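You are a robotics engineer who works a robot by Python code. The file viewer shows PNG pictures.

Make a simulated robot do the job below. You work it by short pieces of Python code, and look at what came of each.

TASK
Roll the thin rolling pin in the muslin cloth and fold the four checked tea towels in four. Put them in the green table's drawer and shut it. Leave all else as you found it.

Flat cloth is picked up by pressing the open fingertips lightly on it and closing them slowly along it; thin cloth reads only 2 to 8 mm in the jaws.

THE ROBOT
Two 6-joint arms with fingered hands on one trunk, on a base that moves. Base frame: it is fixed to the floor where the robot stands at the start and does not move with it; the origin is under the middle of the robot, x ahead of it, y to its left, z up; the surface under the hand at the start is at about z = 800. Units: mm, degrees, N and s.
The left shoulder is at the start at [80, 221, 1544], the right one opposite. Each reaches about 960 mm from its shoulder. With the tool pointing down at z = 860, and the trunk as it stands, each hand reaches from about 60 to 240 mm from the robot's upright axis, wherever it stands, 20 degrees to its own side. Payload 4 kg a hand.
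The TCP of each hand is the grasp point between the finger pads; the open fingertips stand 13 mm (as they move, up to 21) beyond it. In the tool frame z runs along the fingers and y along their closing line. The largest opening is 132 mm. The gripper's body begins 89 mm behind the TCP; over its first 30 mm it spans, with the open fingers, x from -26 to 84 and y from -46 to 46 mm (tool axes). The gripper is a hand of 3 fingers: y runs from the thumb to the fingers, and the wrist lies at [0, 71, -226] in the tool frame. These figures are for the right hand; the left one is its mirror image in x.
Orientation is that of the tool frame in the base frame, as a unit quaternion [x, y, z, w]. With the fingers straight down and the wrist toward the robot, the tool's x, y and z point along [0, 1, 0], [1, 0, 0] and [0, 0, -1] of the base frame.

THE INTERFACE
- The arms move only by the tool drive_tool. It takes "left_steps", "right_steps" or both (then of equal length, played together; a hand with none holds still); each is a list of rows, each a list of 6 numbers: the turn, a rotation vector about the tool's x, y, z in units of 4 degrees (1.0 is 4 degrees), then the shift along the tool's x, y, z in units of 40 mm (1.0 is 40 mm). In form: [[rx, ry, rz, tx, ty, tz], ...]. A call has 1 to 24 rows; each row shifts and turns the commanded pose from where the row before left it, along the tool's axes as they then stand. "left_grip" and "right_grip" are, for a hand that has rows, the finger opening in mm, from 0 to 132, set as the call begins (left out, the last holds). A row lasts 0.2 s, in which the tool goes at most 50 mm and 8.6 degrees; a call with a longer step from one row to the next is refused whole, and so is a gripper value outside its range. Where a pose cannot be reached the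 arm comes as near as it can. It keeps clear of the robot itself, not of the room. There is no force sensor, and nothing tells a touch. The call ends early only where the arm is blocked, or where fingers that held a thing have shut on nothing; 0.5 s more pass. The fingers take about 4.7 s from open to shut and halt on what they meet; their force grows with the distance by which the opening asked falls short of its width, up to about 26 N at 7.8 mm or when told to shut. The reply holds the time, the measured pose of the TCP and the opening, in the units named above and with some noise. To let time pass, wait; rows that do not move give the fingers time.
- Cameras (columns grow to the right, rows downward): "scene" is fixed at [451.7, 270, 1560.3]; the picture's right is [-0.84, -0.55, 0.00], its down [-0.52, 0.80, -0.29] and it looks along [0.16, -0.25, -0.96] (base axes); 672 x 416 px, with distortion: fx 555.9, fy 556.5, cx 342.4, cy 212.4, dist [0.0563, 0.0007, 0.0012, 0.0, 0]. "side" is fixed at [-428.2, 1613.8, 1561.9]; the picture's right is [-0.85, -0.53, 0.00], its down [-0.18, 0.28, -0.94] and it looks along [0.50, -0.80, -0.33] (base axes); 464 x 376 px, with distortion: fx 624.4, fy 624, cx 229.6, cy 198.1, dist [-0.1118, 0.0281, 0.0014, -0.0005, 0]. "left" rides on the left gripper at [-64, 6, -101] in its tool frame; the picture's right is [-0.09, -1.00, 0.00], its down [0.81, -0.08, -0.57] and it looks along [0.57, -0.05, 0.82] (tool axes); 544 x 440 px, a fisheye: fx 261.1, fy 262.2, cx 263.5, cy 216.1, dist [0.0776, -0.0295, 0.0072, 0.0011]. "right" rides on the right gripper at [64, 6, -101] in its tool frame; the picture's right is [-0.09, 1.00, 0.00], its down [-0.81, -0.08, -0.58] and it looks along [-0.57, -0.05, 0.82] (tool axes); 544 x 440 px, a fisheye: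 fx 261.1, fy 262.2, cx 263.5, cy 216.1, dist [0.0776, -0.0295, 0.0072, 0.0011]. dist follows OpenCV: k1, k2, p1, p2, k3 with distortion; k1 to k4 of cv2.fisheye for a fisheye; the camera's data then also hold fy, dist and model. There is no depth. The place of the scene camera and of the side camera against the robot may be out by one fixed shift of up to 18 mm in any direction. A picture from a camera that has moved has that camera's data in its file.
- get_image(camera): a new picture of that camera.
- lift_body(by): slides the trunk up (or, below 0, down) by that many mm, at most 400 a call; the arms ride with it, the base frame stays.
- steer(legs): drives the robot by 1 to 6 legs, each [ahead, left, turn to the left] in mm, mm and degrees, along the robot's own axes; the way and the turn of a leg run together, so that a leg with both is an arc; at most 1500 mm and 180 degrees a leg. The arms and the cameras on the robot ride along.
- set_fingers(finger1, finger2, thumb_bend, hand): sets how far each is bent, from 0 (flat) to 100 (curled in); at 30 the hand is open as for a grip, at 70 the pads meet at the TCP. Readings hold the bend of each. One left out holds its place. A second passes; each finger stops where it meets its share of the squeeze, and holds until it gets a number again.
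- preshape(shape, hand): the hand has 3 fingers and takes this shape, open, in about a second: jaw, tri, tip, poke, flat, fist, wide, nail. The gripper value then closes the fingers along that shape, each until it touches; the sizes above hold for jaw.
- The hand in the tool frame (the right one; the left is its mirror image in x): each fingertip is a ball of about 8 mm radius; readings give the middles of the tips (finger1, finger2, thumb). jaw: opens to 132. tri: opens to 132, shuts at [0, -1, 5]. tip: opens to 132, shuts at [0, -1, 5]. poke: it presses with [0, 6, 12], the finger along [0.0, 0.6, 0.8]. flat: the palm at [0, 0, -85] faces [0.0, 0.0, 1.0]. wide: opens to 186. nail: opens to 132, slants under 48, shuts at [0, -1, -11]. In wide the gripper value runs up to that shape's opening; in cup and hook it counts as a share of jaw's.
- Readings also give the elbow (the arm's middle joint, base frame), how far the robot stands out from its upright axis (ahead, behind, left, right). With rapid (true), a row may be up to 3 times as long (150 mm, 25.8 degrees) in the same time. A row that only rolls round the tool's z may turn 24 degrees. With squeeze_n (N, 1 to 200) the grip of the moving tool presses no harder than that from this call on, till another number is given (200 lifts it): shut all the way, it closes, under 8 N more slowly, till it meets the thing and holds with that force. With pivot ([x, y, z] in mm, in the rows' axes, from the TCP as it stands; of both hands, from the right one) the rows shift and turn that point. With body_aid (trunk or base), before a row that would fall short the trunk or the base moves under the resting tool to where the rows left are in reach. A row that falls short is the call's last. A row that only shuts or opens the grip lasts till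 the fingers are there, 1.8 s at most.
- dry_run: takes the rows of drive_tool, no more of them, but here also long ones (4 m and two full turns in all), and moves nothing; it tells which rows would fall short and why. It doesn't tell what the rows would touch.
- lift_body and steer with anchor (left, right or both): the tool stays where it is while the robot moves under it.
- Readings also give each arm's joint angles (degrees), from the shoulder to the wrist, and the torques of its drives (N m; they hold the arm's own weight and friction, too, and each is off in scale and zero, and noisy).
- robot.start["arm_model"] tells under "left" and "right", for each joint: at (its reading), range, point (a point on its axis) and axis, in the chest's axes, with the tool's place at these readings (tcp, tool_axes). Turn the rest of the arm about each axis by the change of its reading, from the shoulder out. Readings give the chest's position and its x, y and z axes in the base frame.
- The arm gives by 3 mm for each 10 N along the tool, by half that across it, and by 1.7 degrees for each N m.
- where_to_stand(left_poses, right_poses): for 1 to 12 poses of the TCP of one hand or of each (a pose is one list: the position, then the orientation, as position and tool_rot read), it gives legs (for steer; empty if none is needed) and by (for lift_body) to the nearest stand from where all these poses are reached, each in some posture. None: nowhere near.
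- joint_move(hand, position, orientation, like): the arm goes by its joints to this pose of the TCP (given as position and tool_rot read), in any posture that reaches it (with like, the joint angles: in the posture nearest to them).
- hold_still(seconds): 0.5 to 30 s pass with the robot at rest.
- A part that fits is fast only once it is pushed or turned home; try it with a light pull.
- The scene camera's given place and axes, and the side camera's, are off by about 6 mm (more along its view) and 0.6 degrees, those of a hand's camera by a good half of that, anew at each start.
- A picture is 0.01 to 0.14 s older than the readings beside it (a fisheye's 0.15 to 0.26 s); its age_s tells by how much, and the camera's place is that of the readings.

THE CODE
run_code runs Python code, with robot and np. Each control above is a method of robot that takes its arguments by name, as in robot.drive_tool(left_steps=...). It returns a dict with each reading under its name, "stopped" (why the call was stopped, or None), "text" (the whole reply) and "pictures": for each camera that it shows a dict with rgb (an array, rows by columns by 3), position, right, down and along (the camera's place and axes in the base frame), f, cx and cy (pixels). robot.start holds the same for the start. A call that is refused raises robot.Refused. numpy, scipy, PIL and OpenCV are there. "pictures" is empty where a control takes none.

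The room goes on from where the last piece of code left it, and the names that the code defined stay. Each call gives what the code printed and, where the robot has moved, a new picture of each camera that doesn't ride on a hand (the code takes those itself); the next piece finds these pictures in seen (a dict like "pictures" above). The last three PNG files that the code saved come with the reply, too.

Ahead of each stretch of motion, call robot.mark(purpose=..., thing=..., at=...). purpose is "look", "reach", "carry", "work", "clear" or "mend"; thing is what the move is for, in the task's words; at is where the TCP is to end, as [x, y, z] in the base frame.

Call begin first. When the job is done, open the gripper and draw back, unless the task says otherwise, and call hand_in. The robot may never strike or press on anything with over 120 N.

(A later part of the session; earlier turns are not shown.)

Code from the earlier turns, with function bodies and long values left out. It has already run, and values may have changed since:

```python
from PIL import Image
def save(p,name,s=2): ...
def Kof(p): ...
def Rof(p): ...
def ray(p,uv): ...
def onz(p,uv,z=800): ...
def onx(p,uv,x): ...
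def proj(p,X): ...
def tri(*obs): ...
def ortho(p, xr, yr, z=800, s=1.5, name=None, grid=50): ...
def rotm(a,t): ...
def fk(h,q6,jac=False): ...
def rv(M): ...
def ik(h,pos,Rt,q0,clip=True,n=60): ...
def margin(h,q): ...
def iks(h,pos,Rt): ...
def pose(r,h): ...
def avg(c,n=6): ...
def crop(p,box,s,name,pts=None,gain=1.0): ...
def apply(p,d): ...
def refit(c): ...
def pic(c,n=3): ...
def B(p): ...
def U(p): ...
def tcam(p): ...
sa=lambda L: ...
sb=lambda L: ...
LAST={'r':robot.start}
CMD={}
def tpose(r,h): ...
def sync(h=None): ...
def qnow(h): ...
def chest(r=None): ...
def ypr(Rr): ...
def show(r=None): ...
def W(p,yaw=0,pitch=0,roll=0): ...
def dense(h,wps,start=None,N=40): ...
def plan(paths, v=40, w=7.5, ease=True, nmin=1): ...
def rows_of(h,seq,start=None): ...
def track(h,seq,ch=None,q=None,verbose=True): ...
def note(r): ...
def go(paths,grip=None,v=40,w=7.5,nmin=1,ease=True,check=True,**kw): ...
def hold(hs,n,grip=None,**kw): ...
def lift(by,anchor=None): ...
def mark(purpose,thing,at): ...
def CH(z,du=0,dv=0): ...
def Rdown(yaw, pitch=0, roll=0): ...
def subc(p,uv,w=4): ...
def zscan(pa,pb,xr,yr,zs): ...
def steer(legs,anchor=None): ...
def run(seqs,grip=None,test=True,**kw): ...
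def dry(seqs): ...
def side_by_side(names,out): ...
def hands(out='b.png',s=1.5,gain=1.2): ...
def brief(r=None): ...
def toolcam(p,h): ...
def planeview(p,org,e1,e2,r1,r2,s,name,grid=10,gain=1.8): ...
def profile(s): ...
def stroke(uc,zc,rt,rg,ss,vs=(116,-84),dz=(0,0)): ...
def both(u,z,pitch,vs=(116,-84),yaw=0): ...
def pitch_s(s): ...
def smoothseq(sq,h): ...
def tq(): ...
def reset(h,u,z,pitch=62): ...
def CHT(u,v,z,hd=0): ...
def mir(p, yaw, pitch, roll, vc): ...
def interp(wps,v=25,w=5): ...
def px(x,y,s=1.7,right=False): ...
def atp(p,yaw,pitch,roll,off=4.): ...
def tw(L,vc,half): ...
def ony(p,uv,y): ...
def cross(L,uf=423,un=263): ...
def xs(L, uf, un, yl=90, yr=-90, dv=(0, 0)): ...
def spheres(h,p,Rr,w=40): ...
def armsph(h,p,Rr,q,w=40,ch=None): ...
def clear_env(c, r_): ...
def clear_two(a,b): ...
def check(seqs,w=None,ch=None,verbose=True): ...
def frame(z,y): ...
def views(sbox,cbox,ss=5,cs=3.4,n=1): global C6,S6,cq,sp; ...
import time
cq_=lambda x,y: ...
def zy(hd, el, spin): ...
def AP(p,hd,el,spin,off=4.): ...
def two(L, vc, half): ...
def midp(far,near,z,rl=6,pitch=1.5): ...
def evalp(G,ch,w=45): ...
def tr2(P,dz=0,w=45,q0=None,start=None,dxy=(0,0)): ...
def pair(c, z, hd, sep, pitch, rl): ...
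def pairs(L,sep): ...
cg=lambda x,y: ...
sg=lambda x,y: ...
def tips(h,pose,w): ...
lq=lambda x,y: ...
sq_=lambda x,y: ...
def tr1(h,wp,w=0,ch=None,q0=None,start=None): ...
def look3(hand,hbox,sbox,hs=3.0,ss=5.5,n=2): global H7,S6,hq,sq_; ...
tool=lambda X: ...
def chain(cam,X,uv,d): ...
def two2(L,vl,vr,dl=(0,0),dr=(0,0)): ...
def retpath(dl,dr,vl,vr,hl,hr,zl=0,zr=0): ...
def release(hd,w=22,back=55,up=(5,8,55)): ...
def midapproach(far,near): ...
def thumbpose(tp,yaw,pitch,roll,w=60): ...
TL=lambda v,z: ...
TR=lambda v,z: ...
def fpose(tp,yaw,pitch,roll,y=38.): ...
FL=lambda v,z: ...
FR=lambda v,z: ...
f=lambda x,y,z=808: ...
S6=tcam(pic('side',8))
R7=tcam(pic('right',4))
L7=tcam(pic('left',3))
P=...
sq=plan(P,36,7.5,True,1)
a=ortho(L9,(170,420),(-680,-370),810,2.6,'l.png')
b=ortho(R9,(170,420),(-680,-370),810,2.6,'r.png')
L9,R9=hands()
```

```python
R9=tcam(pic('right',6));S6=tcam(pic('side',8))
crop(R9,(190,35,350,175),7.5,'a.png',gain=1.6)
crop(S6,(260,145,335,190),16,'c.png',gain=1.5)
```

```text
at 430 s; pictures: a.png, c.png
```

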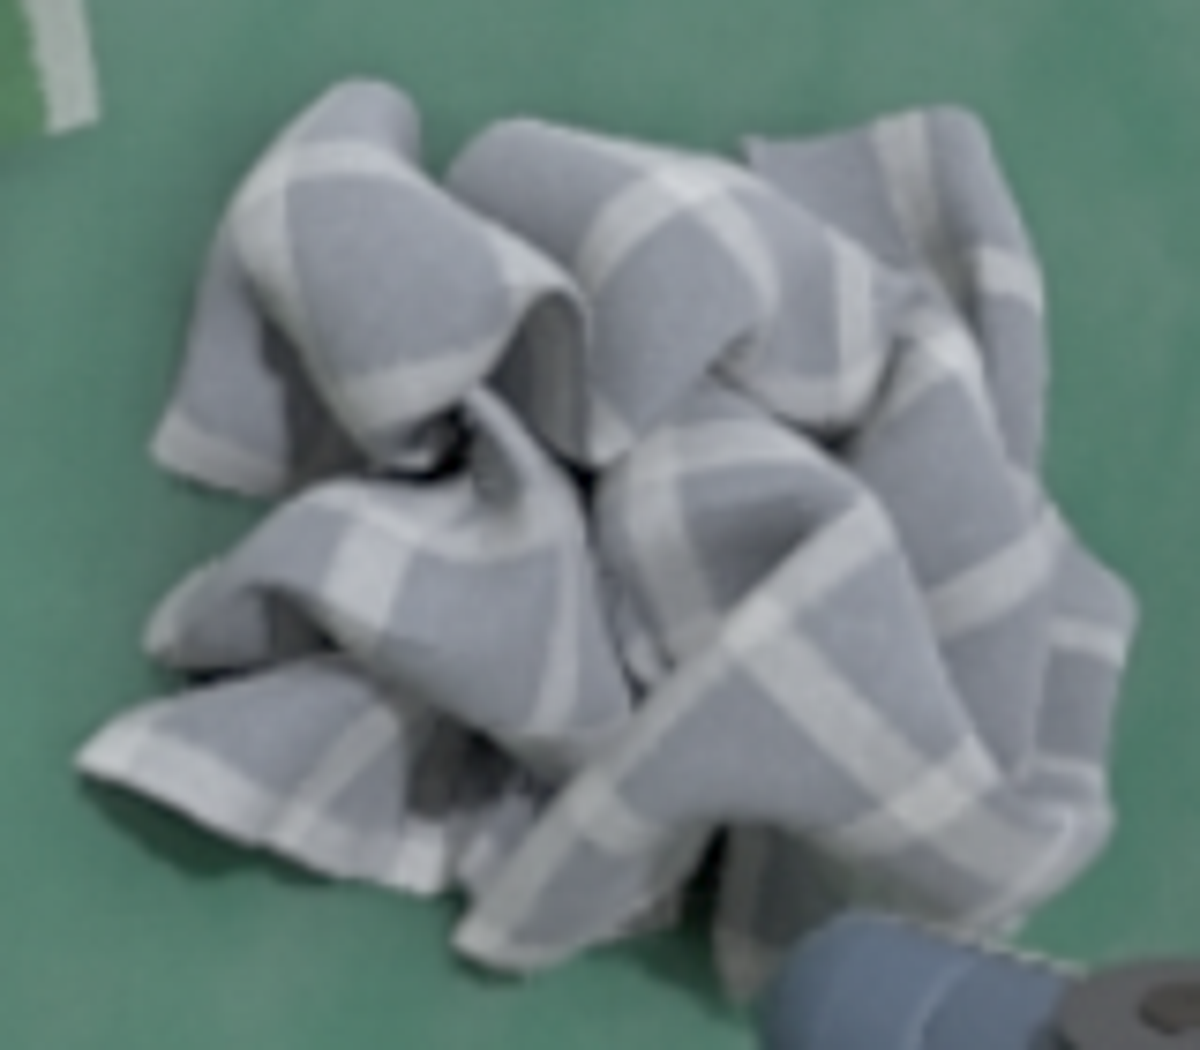

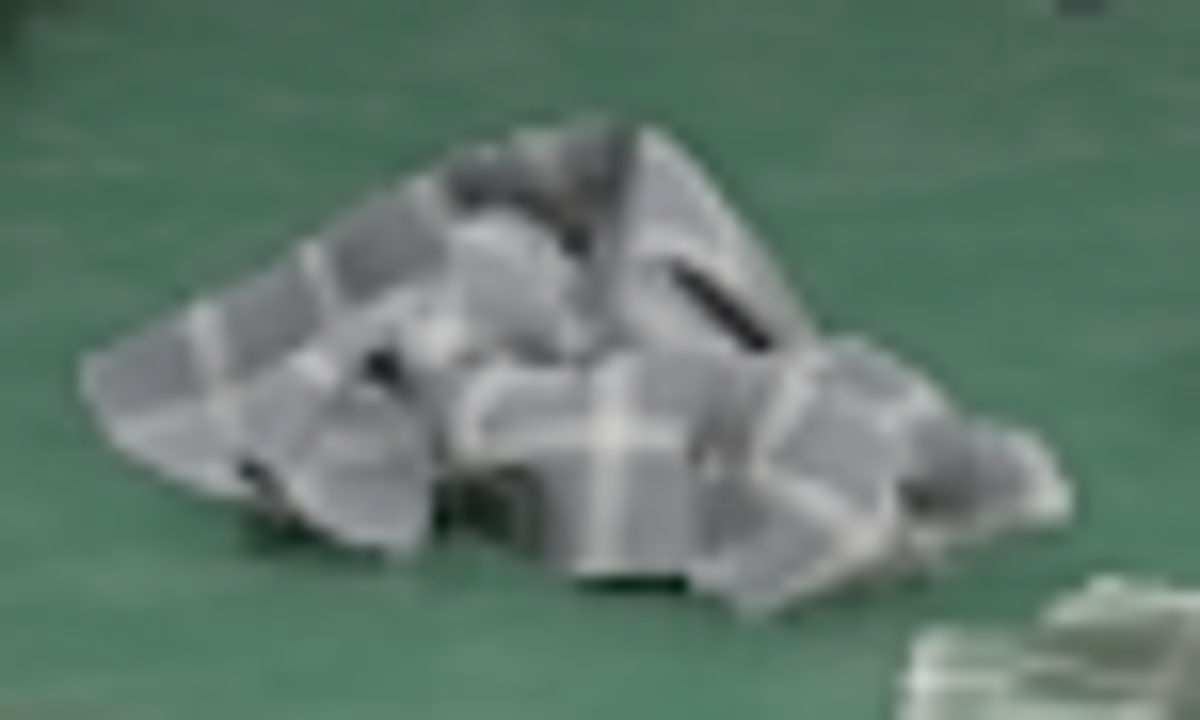

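```python
R10=R9
mark('reach','grey tea towel',(310,-900,990))
steer([[0,-215,0]])
L11=tcam(pic('left',6));R11=tcam(pic('right',3))
c=proj(L11,[[470,-700,820]])[0];print(c)
crop(L11,(int(c[0]-85),max(0,int(c[1]-75)),int(c[0]+85),max(0,int(c[1]-75))+150),7,'a.png',gain=1.7);LB=(int(c[0]-85),max(0,int(c[1]-75)));print(LB)
rq=lambda x,y:(190+x/7.5-.5,35+y/7.5-.5); sg=lambda x,y:(260+x/16-.5,145+y/16-.5)
for n,r_,s_ in [('Q1',(750,138),(410,558)),('Q3',(76,765),(1072,505)),('lobe',(365,80),(755,612))]:print(n,tri((R10,rq(*r_)),(S6,sg(*s_))))
for n,r_ in [('Q2',(153,450)),('Q3',(76,765)),('Q4',(453,940))]:
    for z in(805,825):X=onz(R10,rq(*r_),z)[0];print(n,X.round(),((proj(L11,[X])[0]-LB+.5)*7).round())
```

```text
[244.9 143.7]
(159, 68)
Q1 (array([ 512. , -596.7,  804.8]), [1.0, 1.0])
Q3 (array([ 368. , -693.6,  808.6]), [1.5, 1.5])
lobe (array([ 424.9, -592.7,  805.1]), [1.4, 1.4])
Q2 [ 385. -649.  805.] [1046.  795.]
Q2 [ 375. -648.  825.] [1042.  828.]
Q3 [ 368. -694.  805.] [1116.  534.]
Q3 [ 359. -690.  825.] [1111.  572.]
Q4 [ 437. -736.  805.] [766. 321.]
Q4 [ 422. -729.  825.] [764. 356.]
at 432 s; pictures: scene, side, a.png
```

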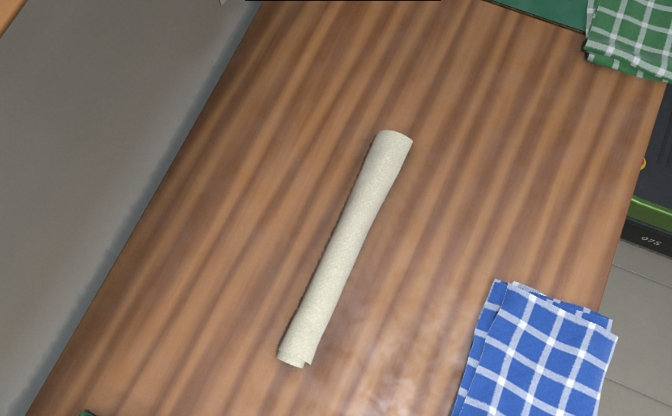

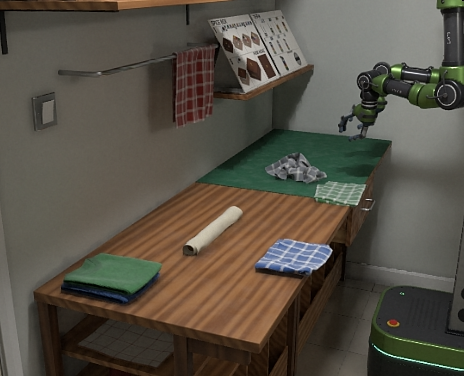

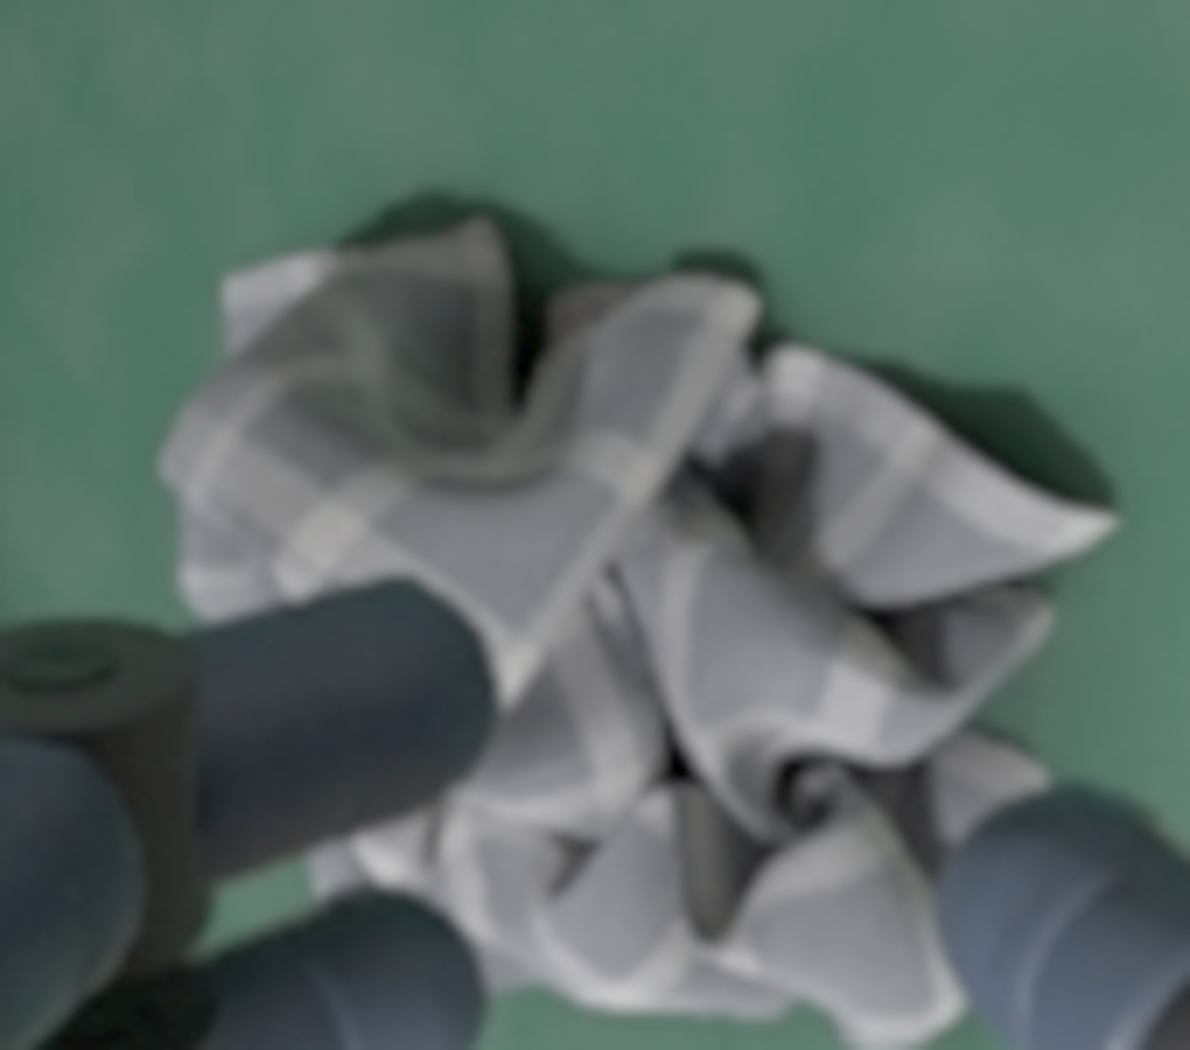

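```python
lq=lambda x,y:(LB[0]+x/7-.5,LB[1]+y/7-.5)
for n,r_,l_ in [('tip',(76,765),(1120,520)),('e1',(283,850),(925,425)),('e2',(435,893),(785,345)),('in1',(388,712),(835,552)),('plain',(170,700),(1010,572)),('fold2',(142,645),(1055,605)),('Q2',(153,450),(1048,775)),('Q4',(453,940),(762,298)),('Q5',(738,1003),(485,215))]:
    print(n,tri((R10,rq(*r_)),(L11,lq(*l_))))
```

```text
tip (array([ 372. , -695.8,  796.3]), [0.2, 0.2])
e1 (array([ 404.3, -714.4,  804.2]), [0.3, 0.3])
e2 (array([ 444.6, -731.8,  789.7]), [0.2, 0.2])
in1 (array([ 421.5, -693.3,  811.4]), [0.3, 0.3])
plain (array([ 387.8, -687.7,  803.8]), [2.0, 2.0])
fold2 (array([ 390. , -680. ,  788.8]), [0.4, 0.4])
Q2 (array([ 392.5, -649.2,  792. ]), [0.1, 0.1])
Q4 (array([ 448.1, -741.3,  790.3]), [0.5, 0.5])
Q5 (array([ 522.6, -769.8,  789.9]), [0.3, 0.3])
at 432 s; pictures: none, as the robot has not moved
```

```python
Pg=np.array([392.,-695,826])
g=AP(Pg,32,-50,0);print(tips('right',g,34))
dirh=np.array([np.cos(np.radians(40)),np.sin(np.radians(40)),0])
pre=(g[0]-62*dirh+[0,0,14],g[1])
P={'left':[AP((295,-600,1005),-18,-42,-8),AP((300,-560,1040),-22,-30,-25)],'right':[AP((315,-820,905),20,-50,0),pre]}
sq=plan(P,34,7.5,True,1);check(sq,{'left':34,'right':34})
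mark('reach','grey tea towel',g[0])
run(sq,{'right':34})
R7=tcam(pic('right',3));crop(R7,(120,20,470,320),3.2,'a.png',gain=1.7)
print((proj(R7,[[368,-694,805],[400,-713,814]])-[120,20]+.5)*3.2)
```

```text
[[ 402. -674.  841.]
 [ 415. -695.  841.]
 [ 376. -705.  810.]
 [ 353. -719.  819.]
 [ 330. -734.  829.]]
{'left': {'err': 0.3, 'marg': 21, 'step': 7, 'env': 164, 'qend': [12, -29, 120, 26, -83, -19]}, 'right': {'err': 0.3, 'marg': 22, 'step': 7, 'env': 14, 'qend': [-29, -1, 71, 0, -71, -3]}, 'two': 99}
[[494.  327. ]
 [592.4 467.7]]
at 436 s; pictures: scene, side, a.png
```

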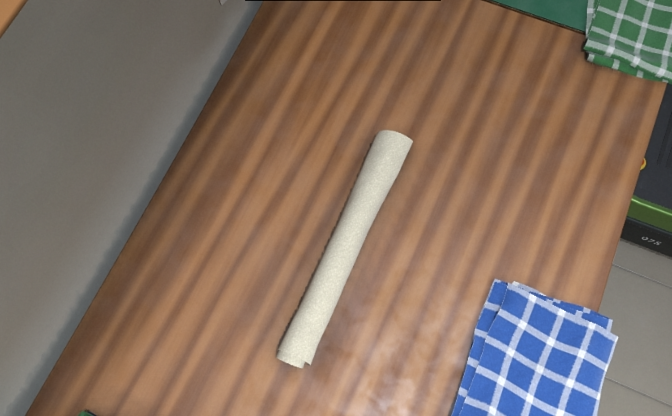

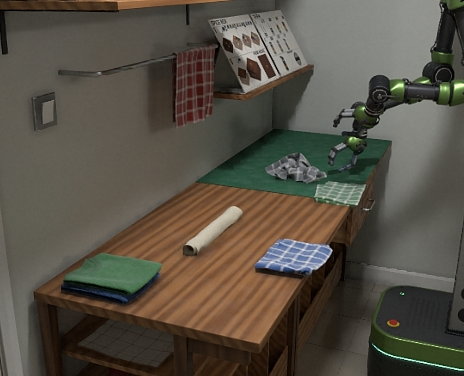

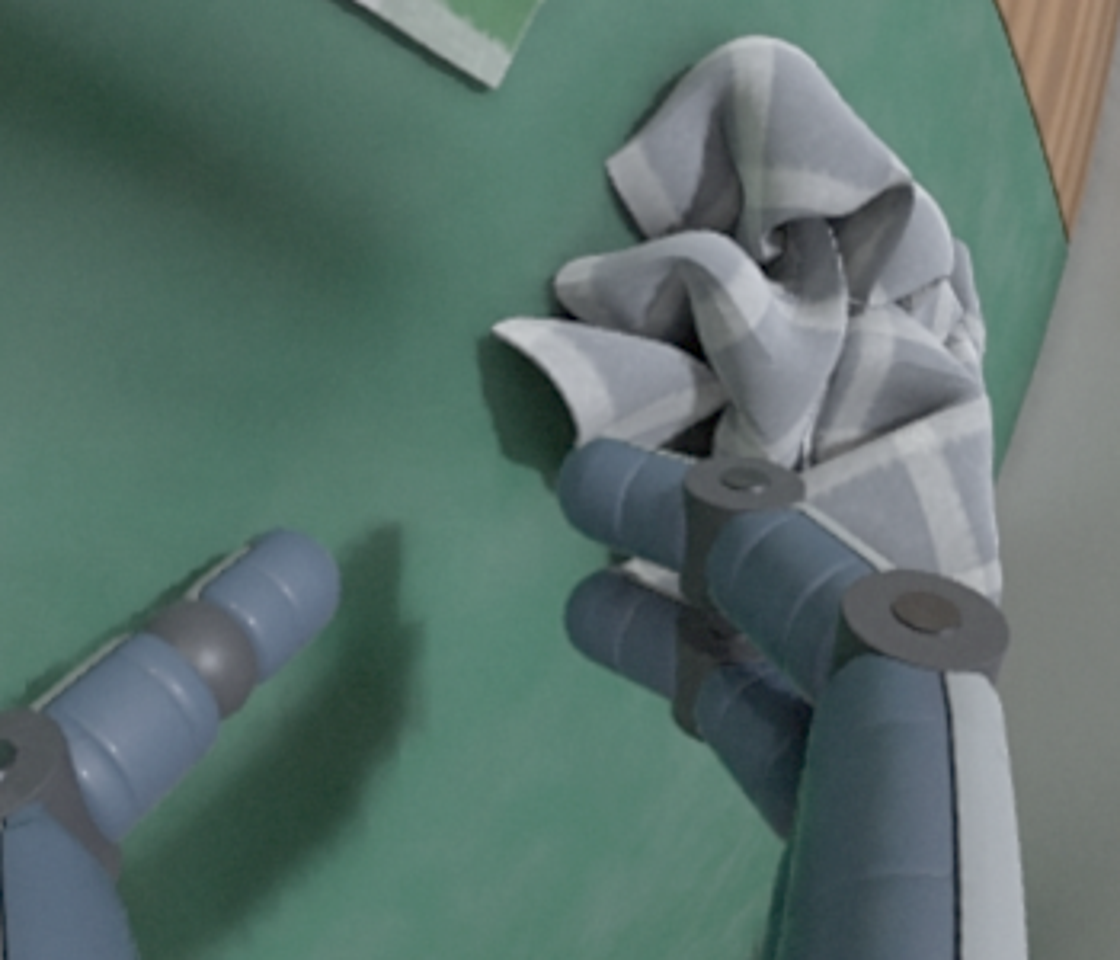

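```python
r7=lambda x,y:(120+x/3.2-.5,20+y/3.2-.5)
for n,r_,l_,a_ in [('tip',(76,765),(1120,520),(492,327)),('in1',(388,712),(835,552),(712,392)),('fold2',(142,645),(1055,605),(555,285)),('Q2',(153,450),(1048,775),(607,163)),('e1',(275,845),(930,428),(578,442))]:
    print(n,tri((R10,rq(*r_)),(R7,r7(*a_))),tri((L11,lq(*l_)),(R7,r7(*a_))))
```

```text
tip (array([ 368.2, -694.2,  804.5]), [0.2, 0.2]) (array([ 365.9, -695.7,  807. ]), [1.2, 1.2])
in1 (array([ 407.9, -689.6,  830.6]), [0.1, 0.1]) (array([ 405.2, -692.9,  832.7]), [2.9, 2.9])
fold2 (array([ 384.1, -679. ,  800.2]), [0.7, 0.7]) (array([ 381.2, -681.4,  804. ]), [0.9, 0.9])
Q2 (array([ 389. , -649. ,  798.4]), [0.0, 0.0]) (array([ 386.9, -650.8,  800.9]), [0.7, 0.7])
e1 (array([ 397.4, -710.1,  811.1]), [1.4, 1.4]) (array([ 402.6, -711.3,  805.7]), [2.6, 2.6])
at 436 s; pictures: none, as the robot has not moved
```

```python
Pg=np.array([395.,-695,825.5])
g=AP(Pg,22,-50,0);print(tips('right',g,34))
dirh=np.array([np.cos(np.radians(48)),np.sin(np.radians(48)),0])
sq=plan({'right':[(g[0]-26*dirh+[0,0,0.5],g[1]),g]},14,7.5,True,1);check(sq,{'right':34})
run(sq);brief()
R8=tcam(pic('right',2));crop(R8,(130,70,420,330),3.5,'a.png',gain=1.7)
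```

```text
[[ 409. -676.  841.]
 [ 418. -699.  841.]
 [ 377. -702.  809.]
 [ 353. -712.  818.]
 [ 327. -722.  828.]]
{'right': {'err': 0.2, 'marg': 45, 'step': 4, 'env': -1, 'qend': [-33, 12, 53, 0, -65, 11]}, 'two': 94}
L cmd z 1042.0 err [-0.7  0.3  0.5] aerr [ 0.  -0.1  0.2] w 28.4 tipz [1062.6 1053.7 1021. ] tq [-1.13, 5.81, 0.29]
R cmd z 828.6 err [-0.7  0.4  0.5] aerr [-0.2 -0.   0.2] w 33.8 tipz [841.1 841.5 809.7] tq [13.06, 5.75, 0.68]
at 438 s; pictures: scene, side, a.png
```

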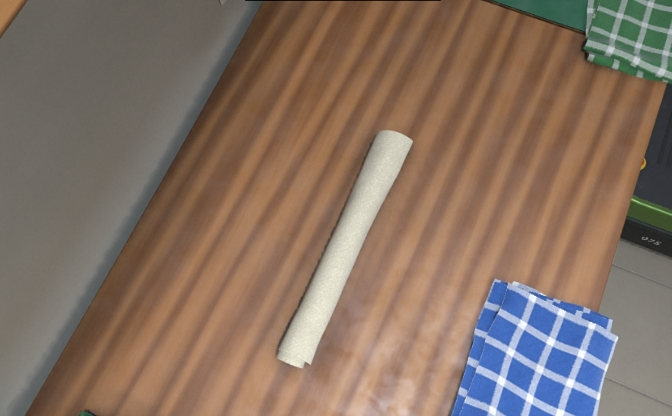

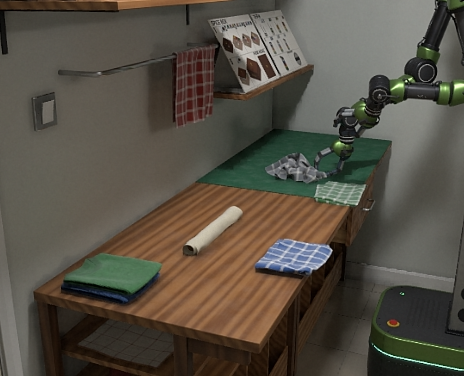

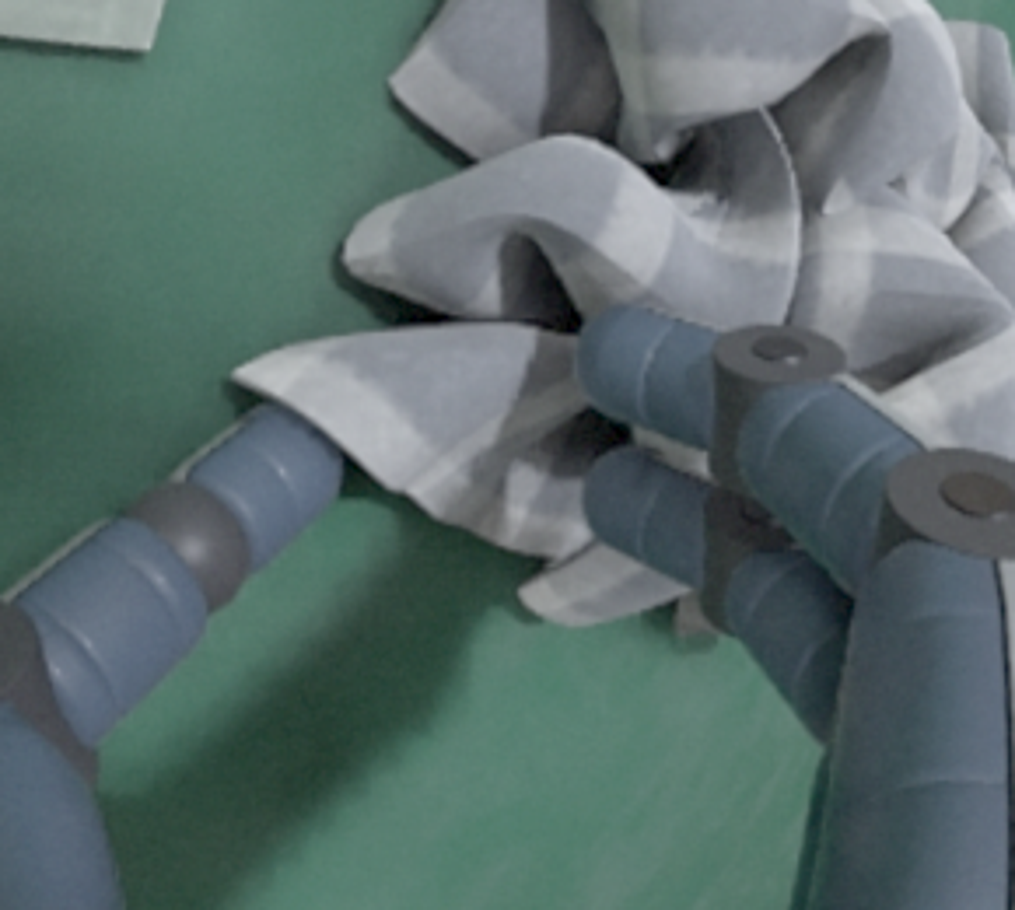

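```python
g2=(g[0]+[2,3.5,0],g[1])
run({'right':[g2]*7},{'right':0});brief()
R8=tcam(pic('right',2));crop(R8,(130,70,420,330),3.5,'a.png',gain=1.7)
```

```text
L cmd z 1042.0 err [-0.5  0.4  0.4] aerr [ 0.  -0.1  0.2] w 28.4 tipz [1062.5 1053.6 1020.9] tq [-1.24, 5.43, 0.29]
R cmd z 828.6 err [-0.1  0.8  0.1] aerr [-0.1 -0.1  0.1] w 0.0 tipz [827.6 825.2 822. ] tq [12.46, 6.14, 0.4]
at 440 s; pictures: scene, side, a.png
```

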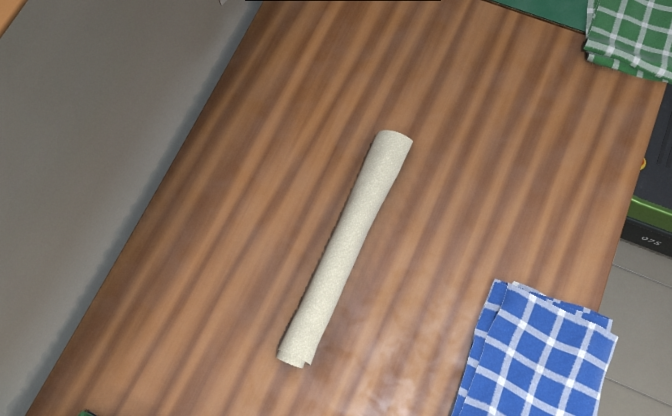

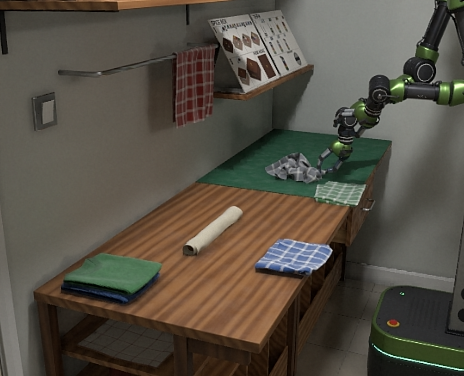

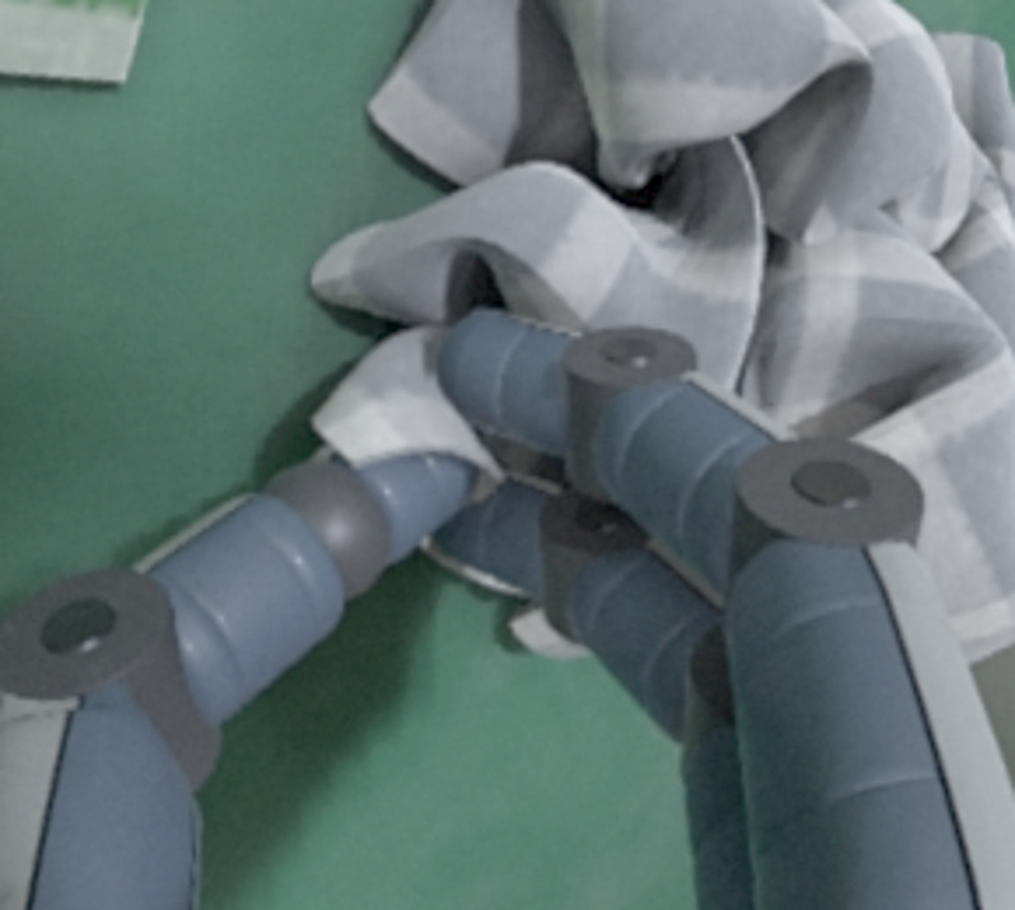

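```python
PR=[AP((415,-715,930),20,-44,0),AP((455,-765,1150),18,-22,0),AP((490,-790,1420),16,3,0)]
PL=[AP((310,-575,1070),-25,-22,-40),AP((325,-595,1110),-30,-12,-60),AP((345,-625,1140),-36,-3,-80)]
sq=plan({'left':PL,'right':PR},40,7.5,True,1);check(sq,{'left':40,'right':0});print(len(sq['left']))
mark('carry','grey tea towel',PR[-1][0])
run(sq,{'left':36})
time.sleep(2.3)
look3('left',(130,0,500,330),(255,15,365,195))
R7=tcam(pic('right',2));crop(R7,(0,40,400,400),2.5,'a.png',gain=1.5)
```

```text
{'left': {'err': 0.3, 'marg': 22, 'step': 6, 'env': 213, 'qend': [18, -20, 107, 81, -93, -9]}, 'right': {'err': 0.2, 'marg': 10, 'step': 11, 'env': 31, 'qend': [-18, 8, 137, -1, -92, 1]}, 'two': 72}
17
Traceback (most recent call last):
  File "code163", line 5, in <module>
    run(sq,{'left':36})
    ~~~^^^^^^^^^^^^^^^^
  File "code17", line 11, in run
    if bad:raise RuntimeError(str(bad))
           ^^^^^^^^^^^^^^^^^^^^^^^^^^^^
RuntimeError: [('left hand would fall short', "row 6, 7, 8, 9 (row 6: the arm would meet the robot's body; short by 5.0 mm and 2.0 degrees; another posture of the arm reaches the last pose; with body_aid the robot looks for a place from which the rows are in reach)")]
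at 440 s; pictures: scene, side
```

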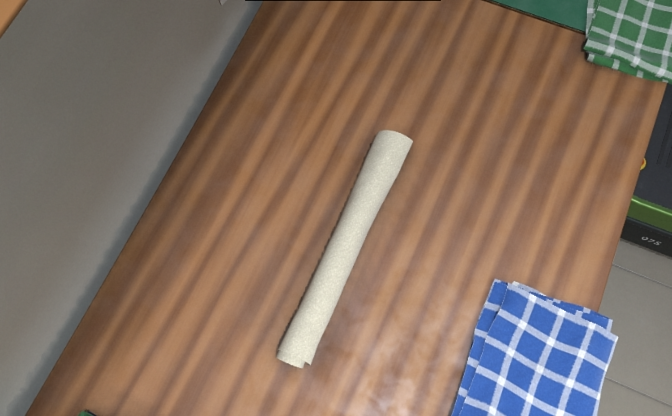

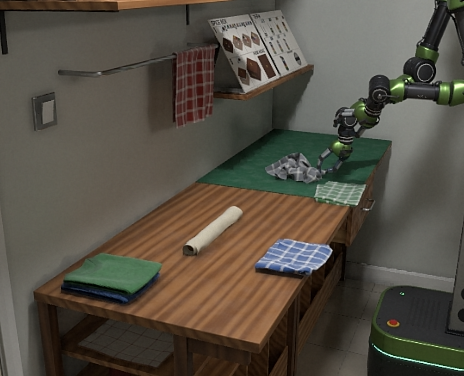

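```python
PL=[AP((325,-578,1070),-22,-22,-38),AP((345,-605,1110),-27,-12,-58),AP((356,-635,1140),-34,-3,-80)]
sq=plan({'left':PL,'right':PR},40,7.5,True,1);check(sq,{'left':40,'right':0});print(len(sq['left']))
run(sq,{'left':36})
mark('carry','grey tea towel',(370,-290,1420))
cp0,_=chest();steer([[-232-cp0[0],-228-cp0[1],0]])
time.sleep(2.3)
look3('left',(130,0,500,330),(255,15,365,195))
R7=tcam(pic('right',2));crop(R7,(0,40,400,400),2.5,'a.png',gain=1.5)
```

```text
{'left': {'err': 0.2, 'marg': 27, 'step': 5, 'env': 212, 'qend': [14, -20, 107, 81, -87, -8]}, 'right': {'err': 0.2, 'marg': 10, 'step': 11, 'env': 31, 'qend': [-18, 8, 137, -1, -92, 1]}, 'two': 65}
17
split 1110 settle 3
at 454 s; pictures: scene, side, c.png, a.png
```

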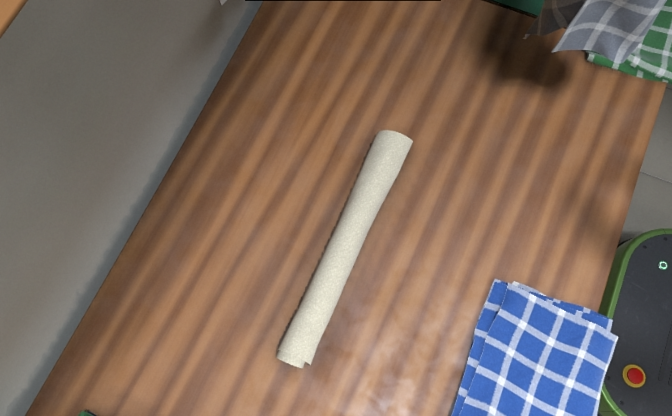

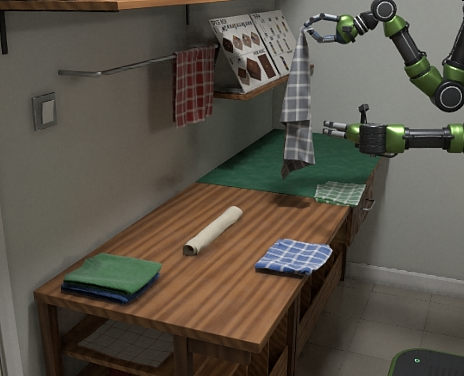

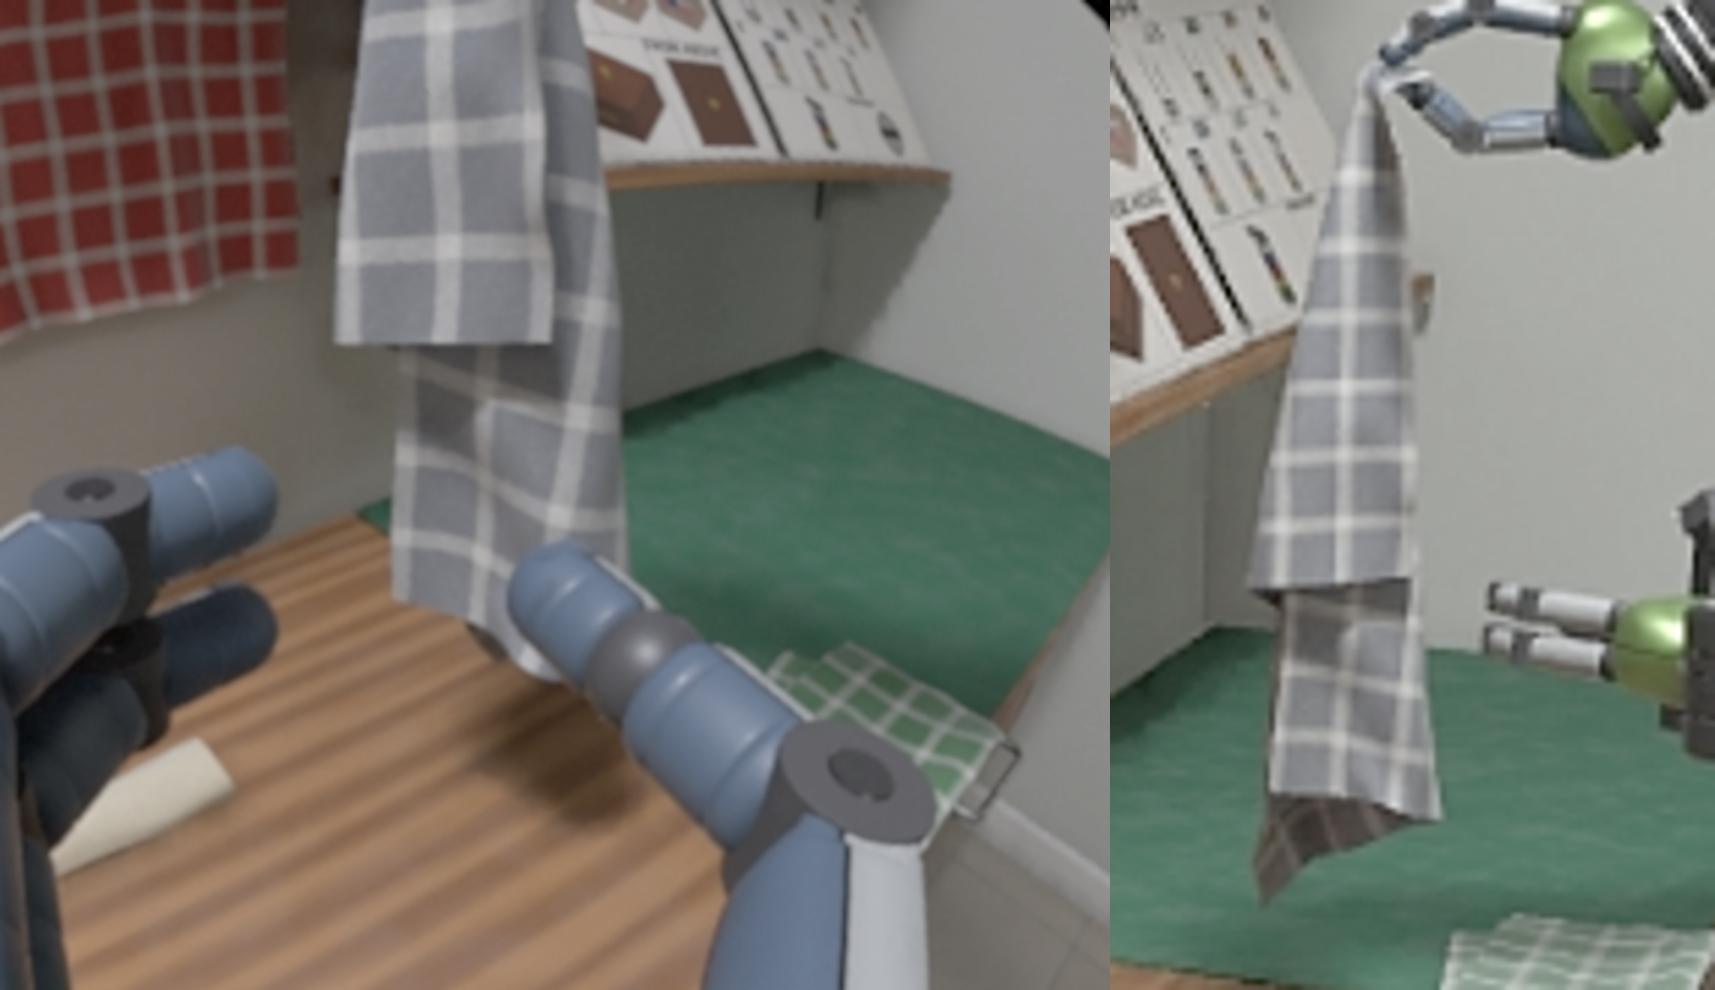

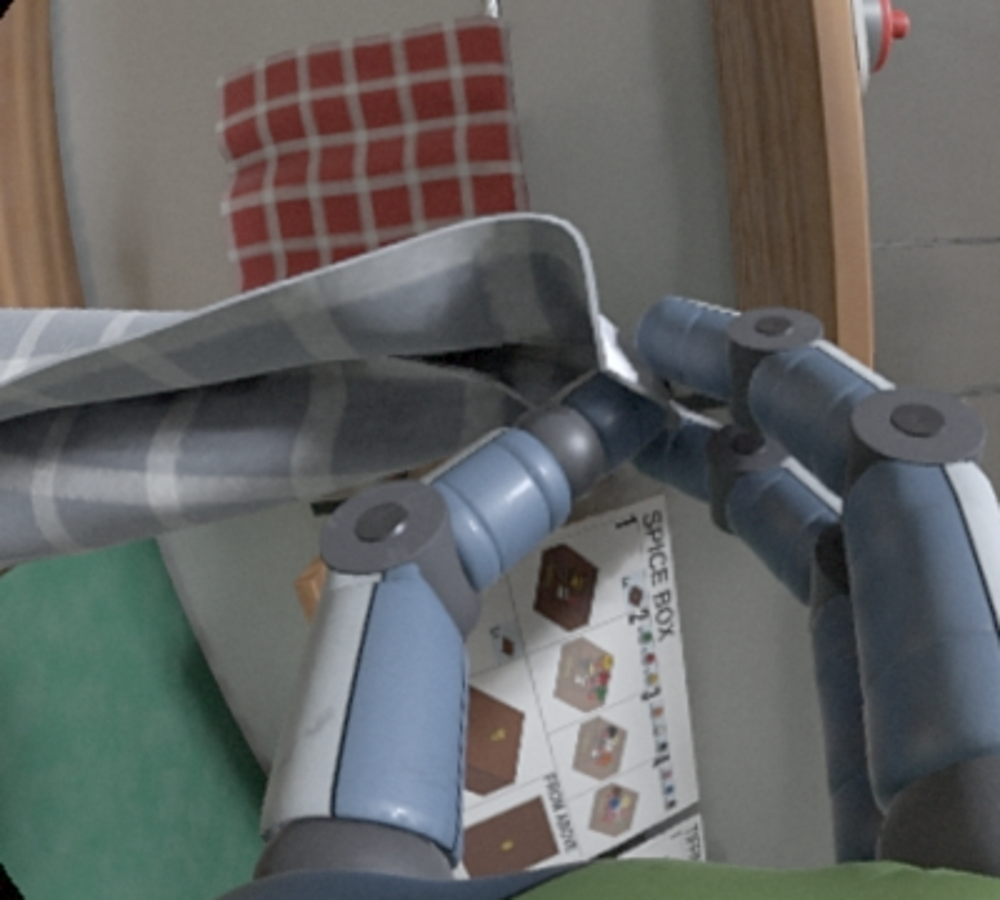

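```python
for n,l,s in [('A',(551,344),(1412,578)),('mid',(447,344),(1340,584)),('fold',(337,344),(1248,589)),('x71',(450,248),(1342,524)),('e7',(541,244),(1410,518)),('e6',(535,125),(1408,455)),('D',(395,598),(1268,793)),('lobe',(597,308),(1408,607))]:
    print(n,tri((H7,hq(*l)),(S6,sq_(*s))))
print(proj(R7,[tri((H7,hq(551,344)),(S6,sq_(1412,578)))[0]]));show()
```

```text
A (array([ 342.8, -271.2, 1128.3]), [1.5, 1.5])
mid (array([ 382. , -255.6, 1123.8]), [1.1, 1.1])
fold (array([ 432.5, -237. , 1119.2]), [0.4, 0.4])
x71 (array([ 383.4, -260.4, 1158.7]), [1.2, 1.2])
e7 (array([ 344.7, -268.4, 1163.7]), [0.7, 0.7])
e6 (array([ 347.4, -269. , 1201.3]), [1.5, 1.5])
D (array([ 418.7, -244.3,  994.8]), [1.3, 1.3])
lobe (array([ 354.9, -306.7, 1117.6]), [16.4, 16.4])
[[-93.4 231. ]]
L pos [ 233.1 -133.  1140.6] err [0. 0. 0.] aerr [0. 0. 0.] w 34.3 q [ 15. -21. 108.  81. -88.  -8.] tips [[-11.9, 26.5, 4.6], [12.6, 26.0, 5.1], [-0.1, -26.9, 4.5]]
R pos [ 365.1 -292.1 1420.4] err [0. 0. 0.] aerr [0. 0. 0.] w 0.0 q [-18.   8. 138.  -2. -93.   1.] tips [[12.0, 6.3, 6.7], [-11.6, 1.7, 5.1], [0.0, -6.0, 3.8]]
t 449.1 chest [-230.  -228.2 1584.8] base [-189.9, -265.2, 9.3] stopped None
at 454 s; pictures: none, as the robot has not moved
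```

```python
gr=AP((385,-345,1420),-28,3,0)
Ap=np.array([385-4.,-345+32.5,1128]);Pa=Ap+[16.5,-7.5,21]
g=AP(Pa,-25,-2,-87);pre=(g[0]-85*g[1][:,2],g[1])
sq=plan({'right':[gr],'left':[pre]},22,5.5,True,1);check(sq,{'left':34,'right':0});print(len(sq['left']))
mark('reach','grey tea towel',g[0])
run(sq,{'left':32})
time.sleep(2.3)
look3('left',(170,0,420,270),(270,70,340,160),3.8,11)
```

```text
{'left': {'err': 0.1, 'marg': 30, 'step': 6, 'env': 302, 'qend': [-21, -9, 98, 86, -44, 1]}, 'right': {'err': 0.2, 'marg': 10, 'step': 6, 'env': 169, 'qend': [-33, 18, 123, -45, -102, 35]}, 'two': 144}
10
split 950 settle 2
at 462 s; pictures: scene, side, c.png
```

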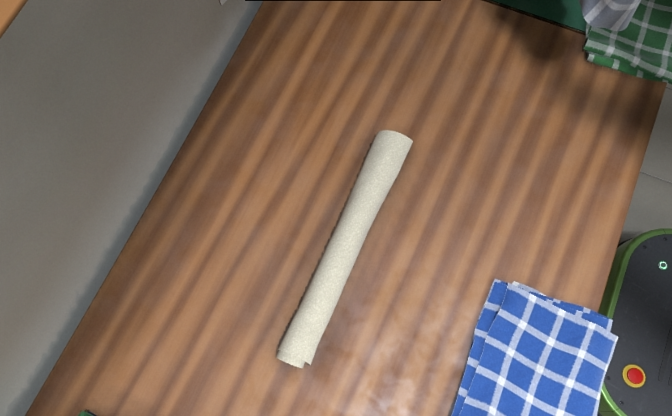

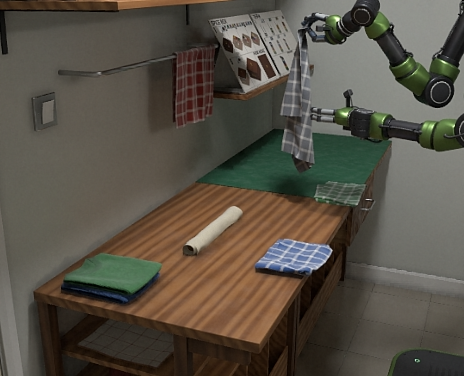

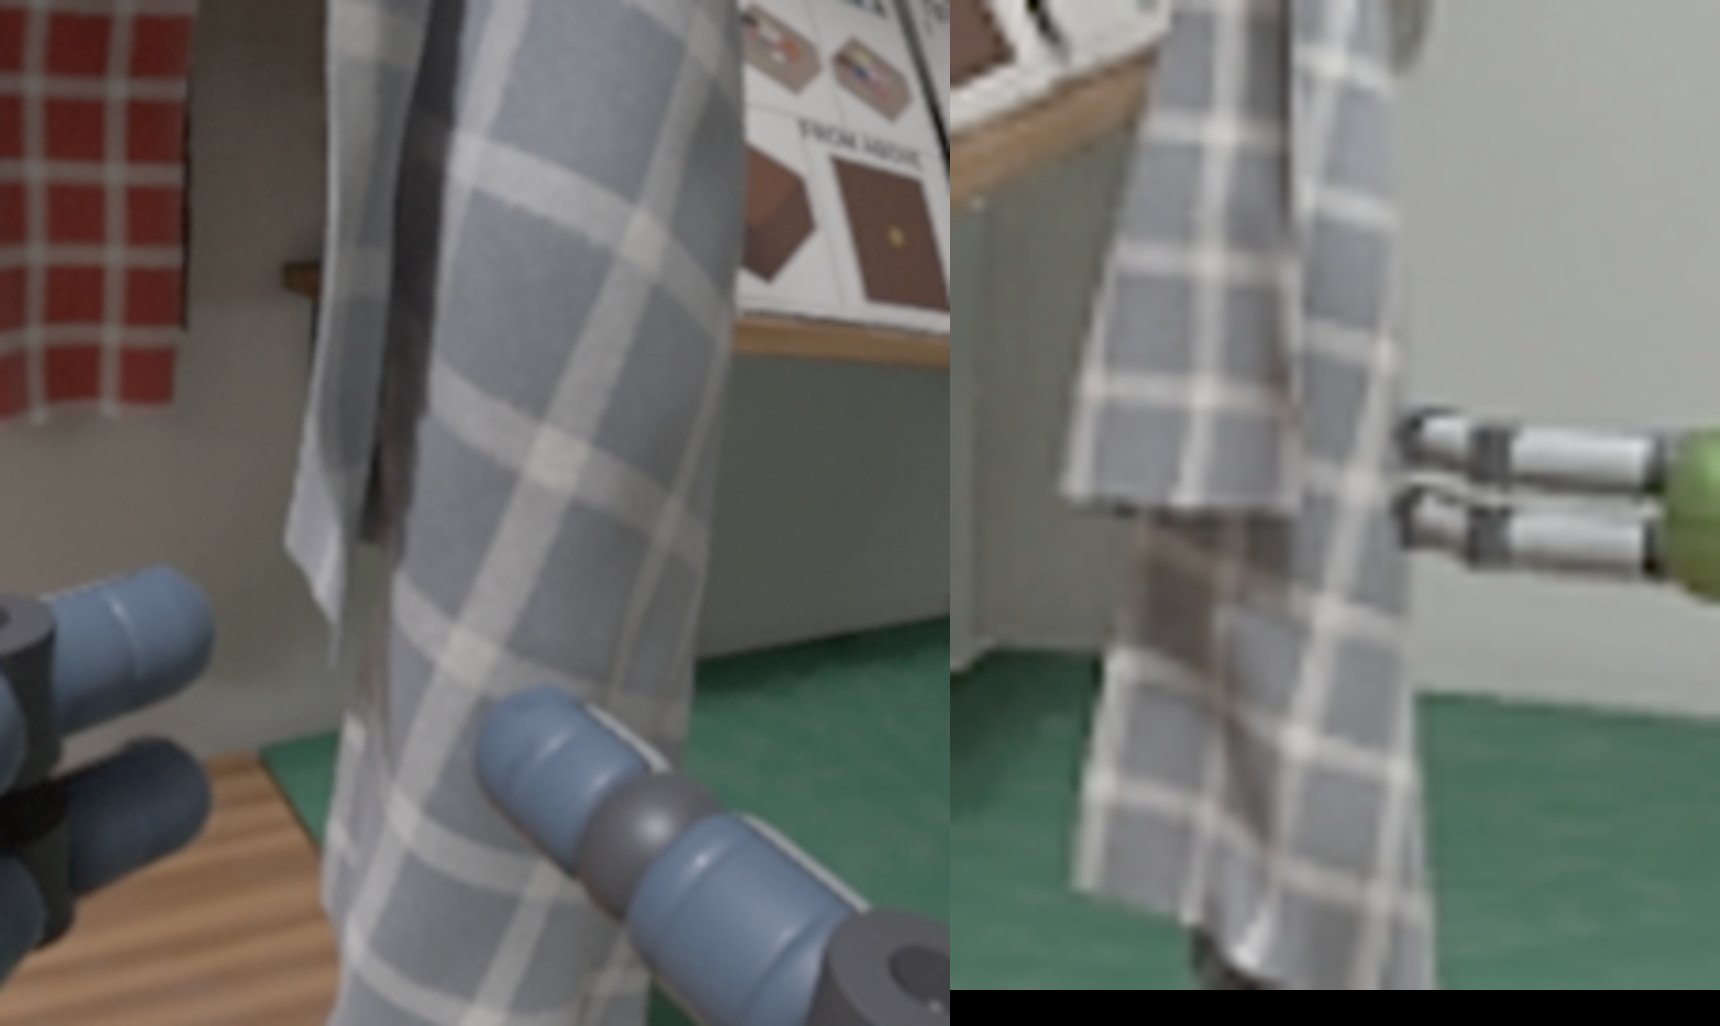

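```python
p,Rr=tpose(LAST['r'],'left')
for n,l,s in [('A',(333,668),(1298,513)),('e7',(318,450),(1295,400)),('mid',(287,545),(1187,500)),('lobe1',(553,465),(1355,483)),('lobe2',(467,660),(1325,612)),('lobe0',(638,240),(1383,352))]:
    X,e=tri((H7,hq(*l)),(S6,sq_(*s)));print(n,X,e,tool(X))
```

```text
A [ 381.1 -308.7 1128. ] [0.7, 0.7] [21.4  2.6 69.7]
e7 [ 383.2 -305.4 1166.5] [4.2, 4.2] [-16.8   8.5  68.8]
mid [ 419.  -314.1 1132.7] [5.9, 5.9] [ 15.9  13.9 106.2]
lobe1 [ 378.6 -352.3 1146.9] [18.3, 18.3] [ -0.2 -37.   85. ]
lobe2 [ 388.5 -347.2 1102.5] [15.3, 15.3] [ 44.3 -30.6  93.5]
lobe0 [ 363.1 -345.8 1191. ] [19.6, 19.6] [-43.6 -35.2  66.6]
at 462 s; pictures: none, as the robot has not moved
```

```python
for n,l,s in [('lobe1',(553,465),(1383,352)),('lobe2',(467,660),(1355,483)),('lobe3',(400,820),(1325,612)),('lobeL',(440,400),(1312,335)),('lobeL2',(400,605),(1300,465))]:
    X,e=tri((H7,hq(*l)),(S6,sq_(*s)));print(n,X,e,tool(X))
```

```text
lobe1 [ 365.3 -341.8 1171.3] [0.6, 0.6] [-23.8 -31.7  67.6]
lobe2 [ 369.1 -330.8 1133. ] [0.5, 0.5] [ 15.1 -22.2  67.9]
lobe3 [ 374.2 -321.7 1094.4] [0.6, 0.6] [ 54.2 -13.9  70.1]
lobeL [ 384.4 -329.5 1177.8] [0.1, 0.1] [-29.7 -12.2  79.6]
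lobeL2 [ 384.8 -324.2 1138.4] [0.5, 0.5] [10.  -9.4 79.2]
at 462 s; pictures: none, as the robot has not moved
```

```python
p0,R0=CMD['left']
t1=(p0+R0@np.array([1,5,45.]),R0);t2=(p0+R0@np.array([1.5,6,83.]),R0)
sq=plan({'left':[t1,t2]},17,7.5,True,1);check(sq,{'left':26})
run(sq,{'left':26})
look3('left',(170,20,420,290),(270,70,340,160),3.6,11)
```

```text
{'left': {'err': 0.3, 'marg': 50, 'step': 3, 'env': 278, 'qend': [-21, 3, 84, 88, -44, -1]}, 'two': 131}
split 900 settle 1
at 466 s; pictures: scene, side, c.png
```

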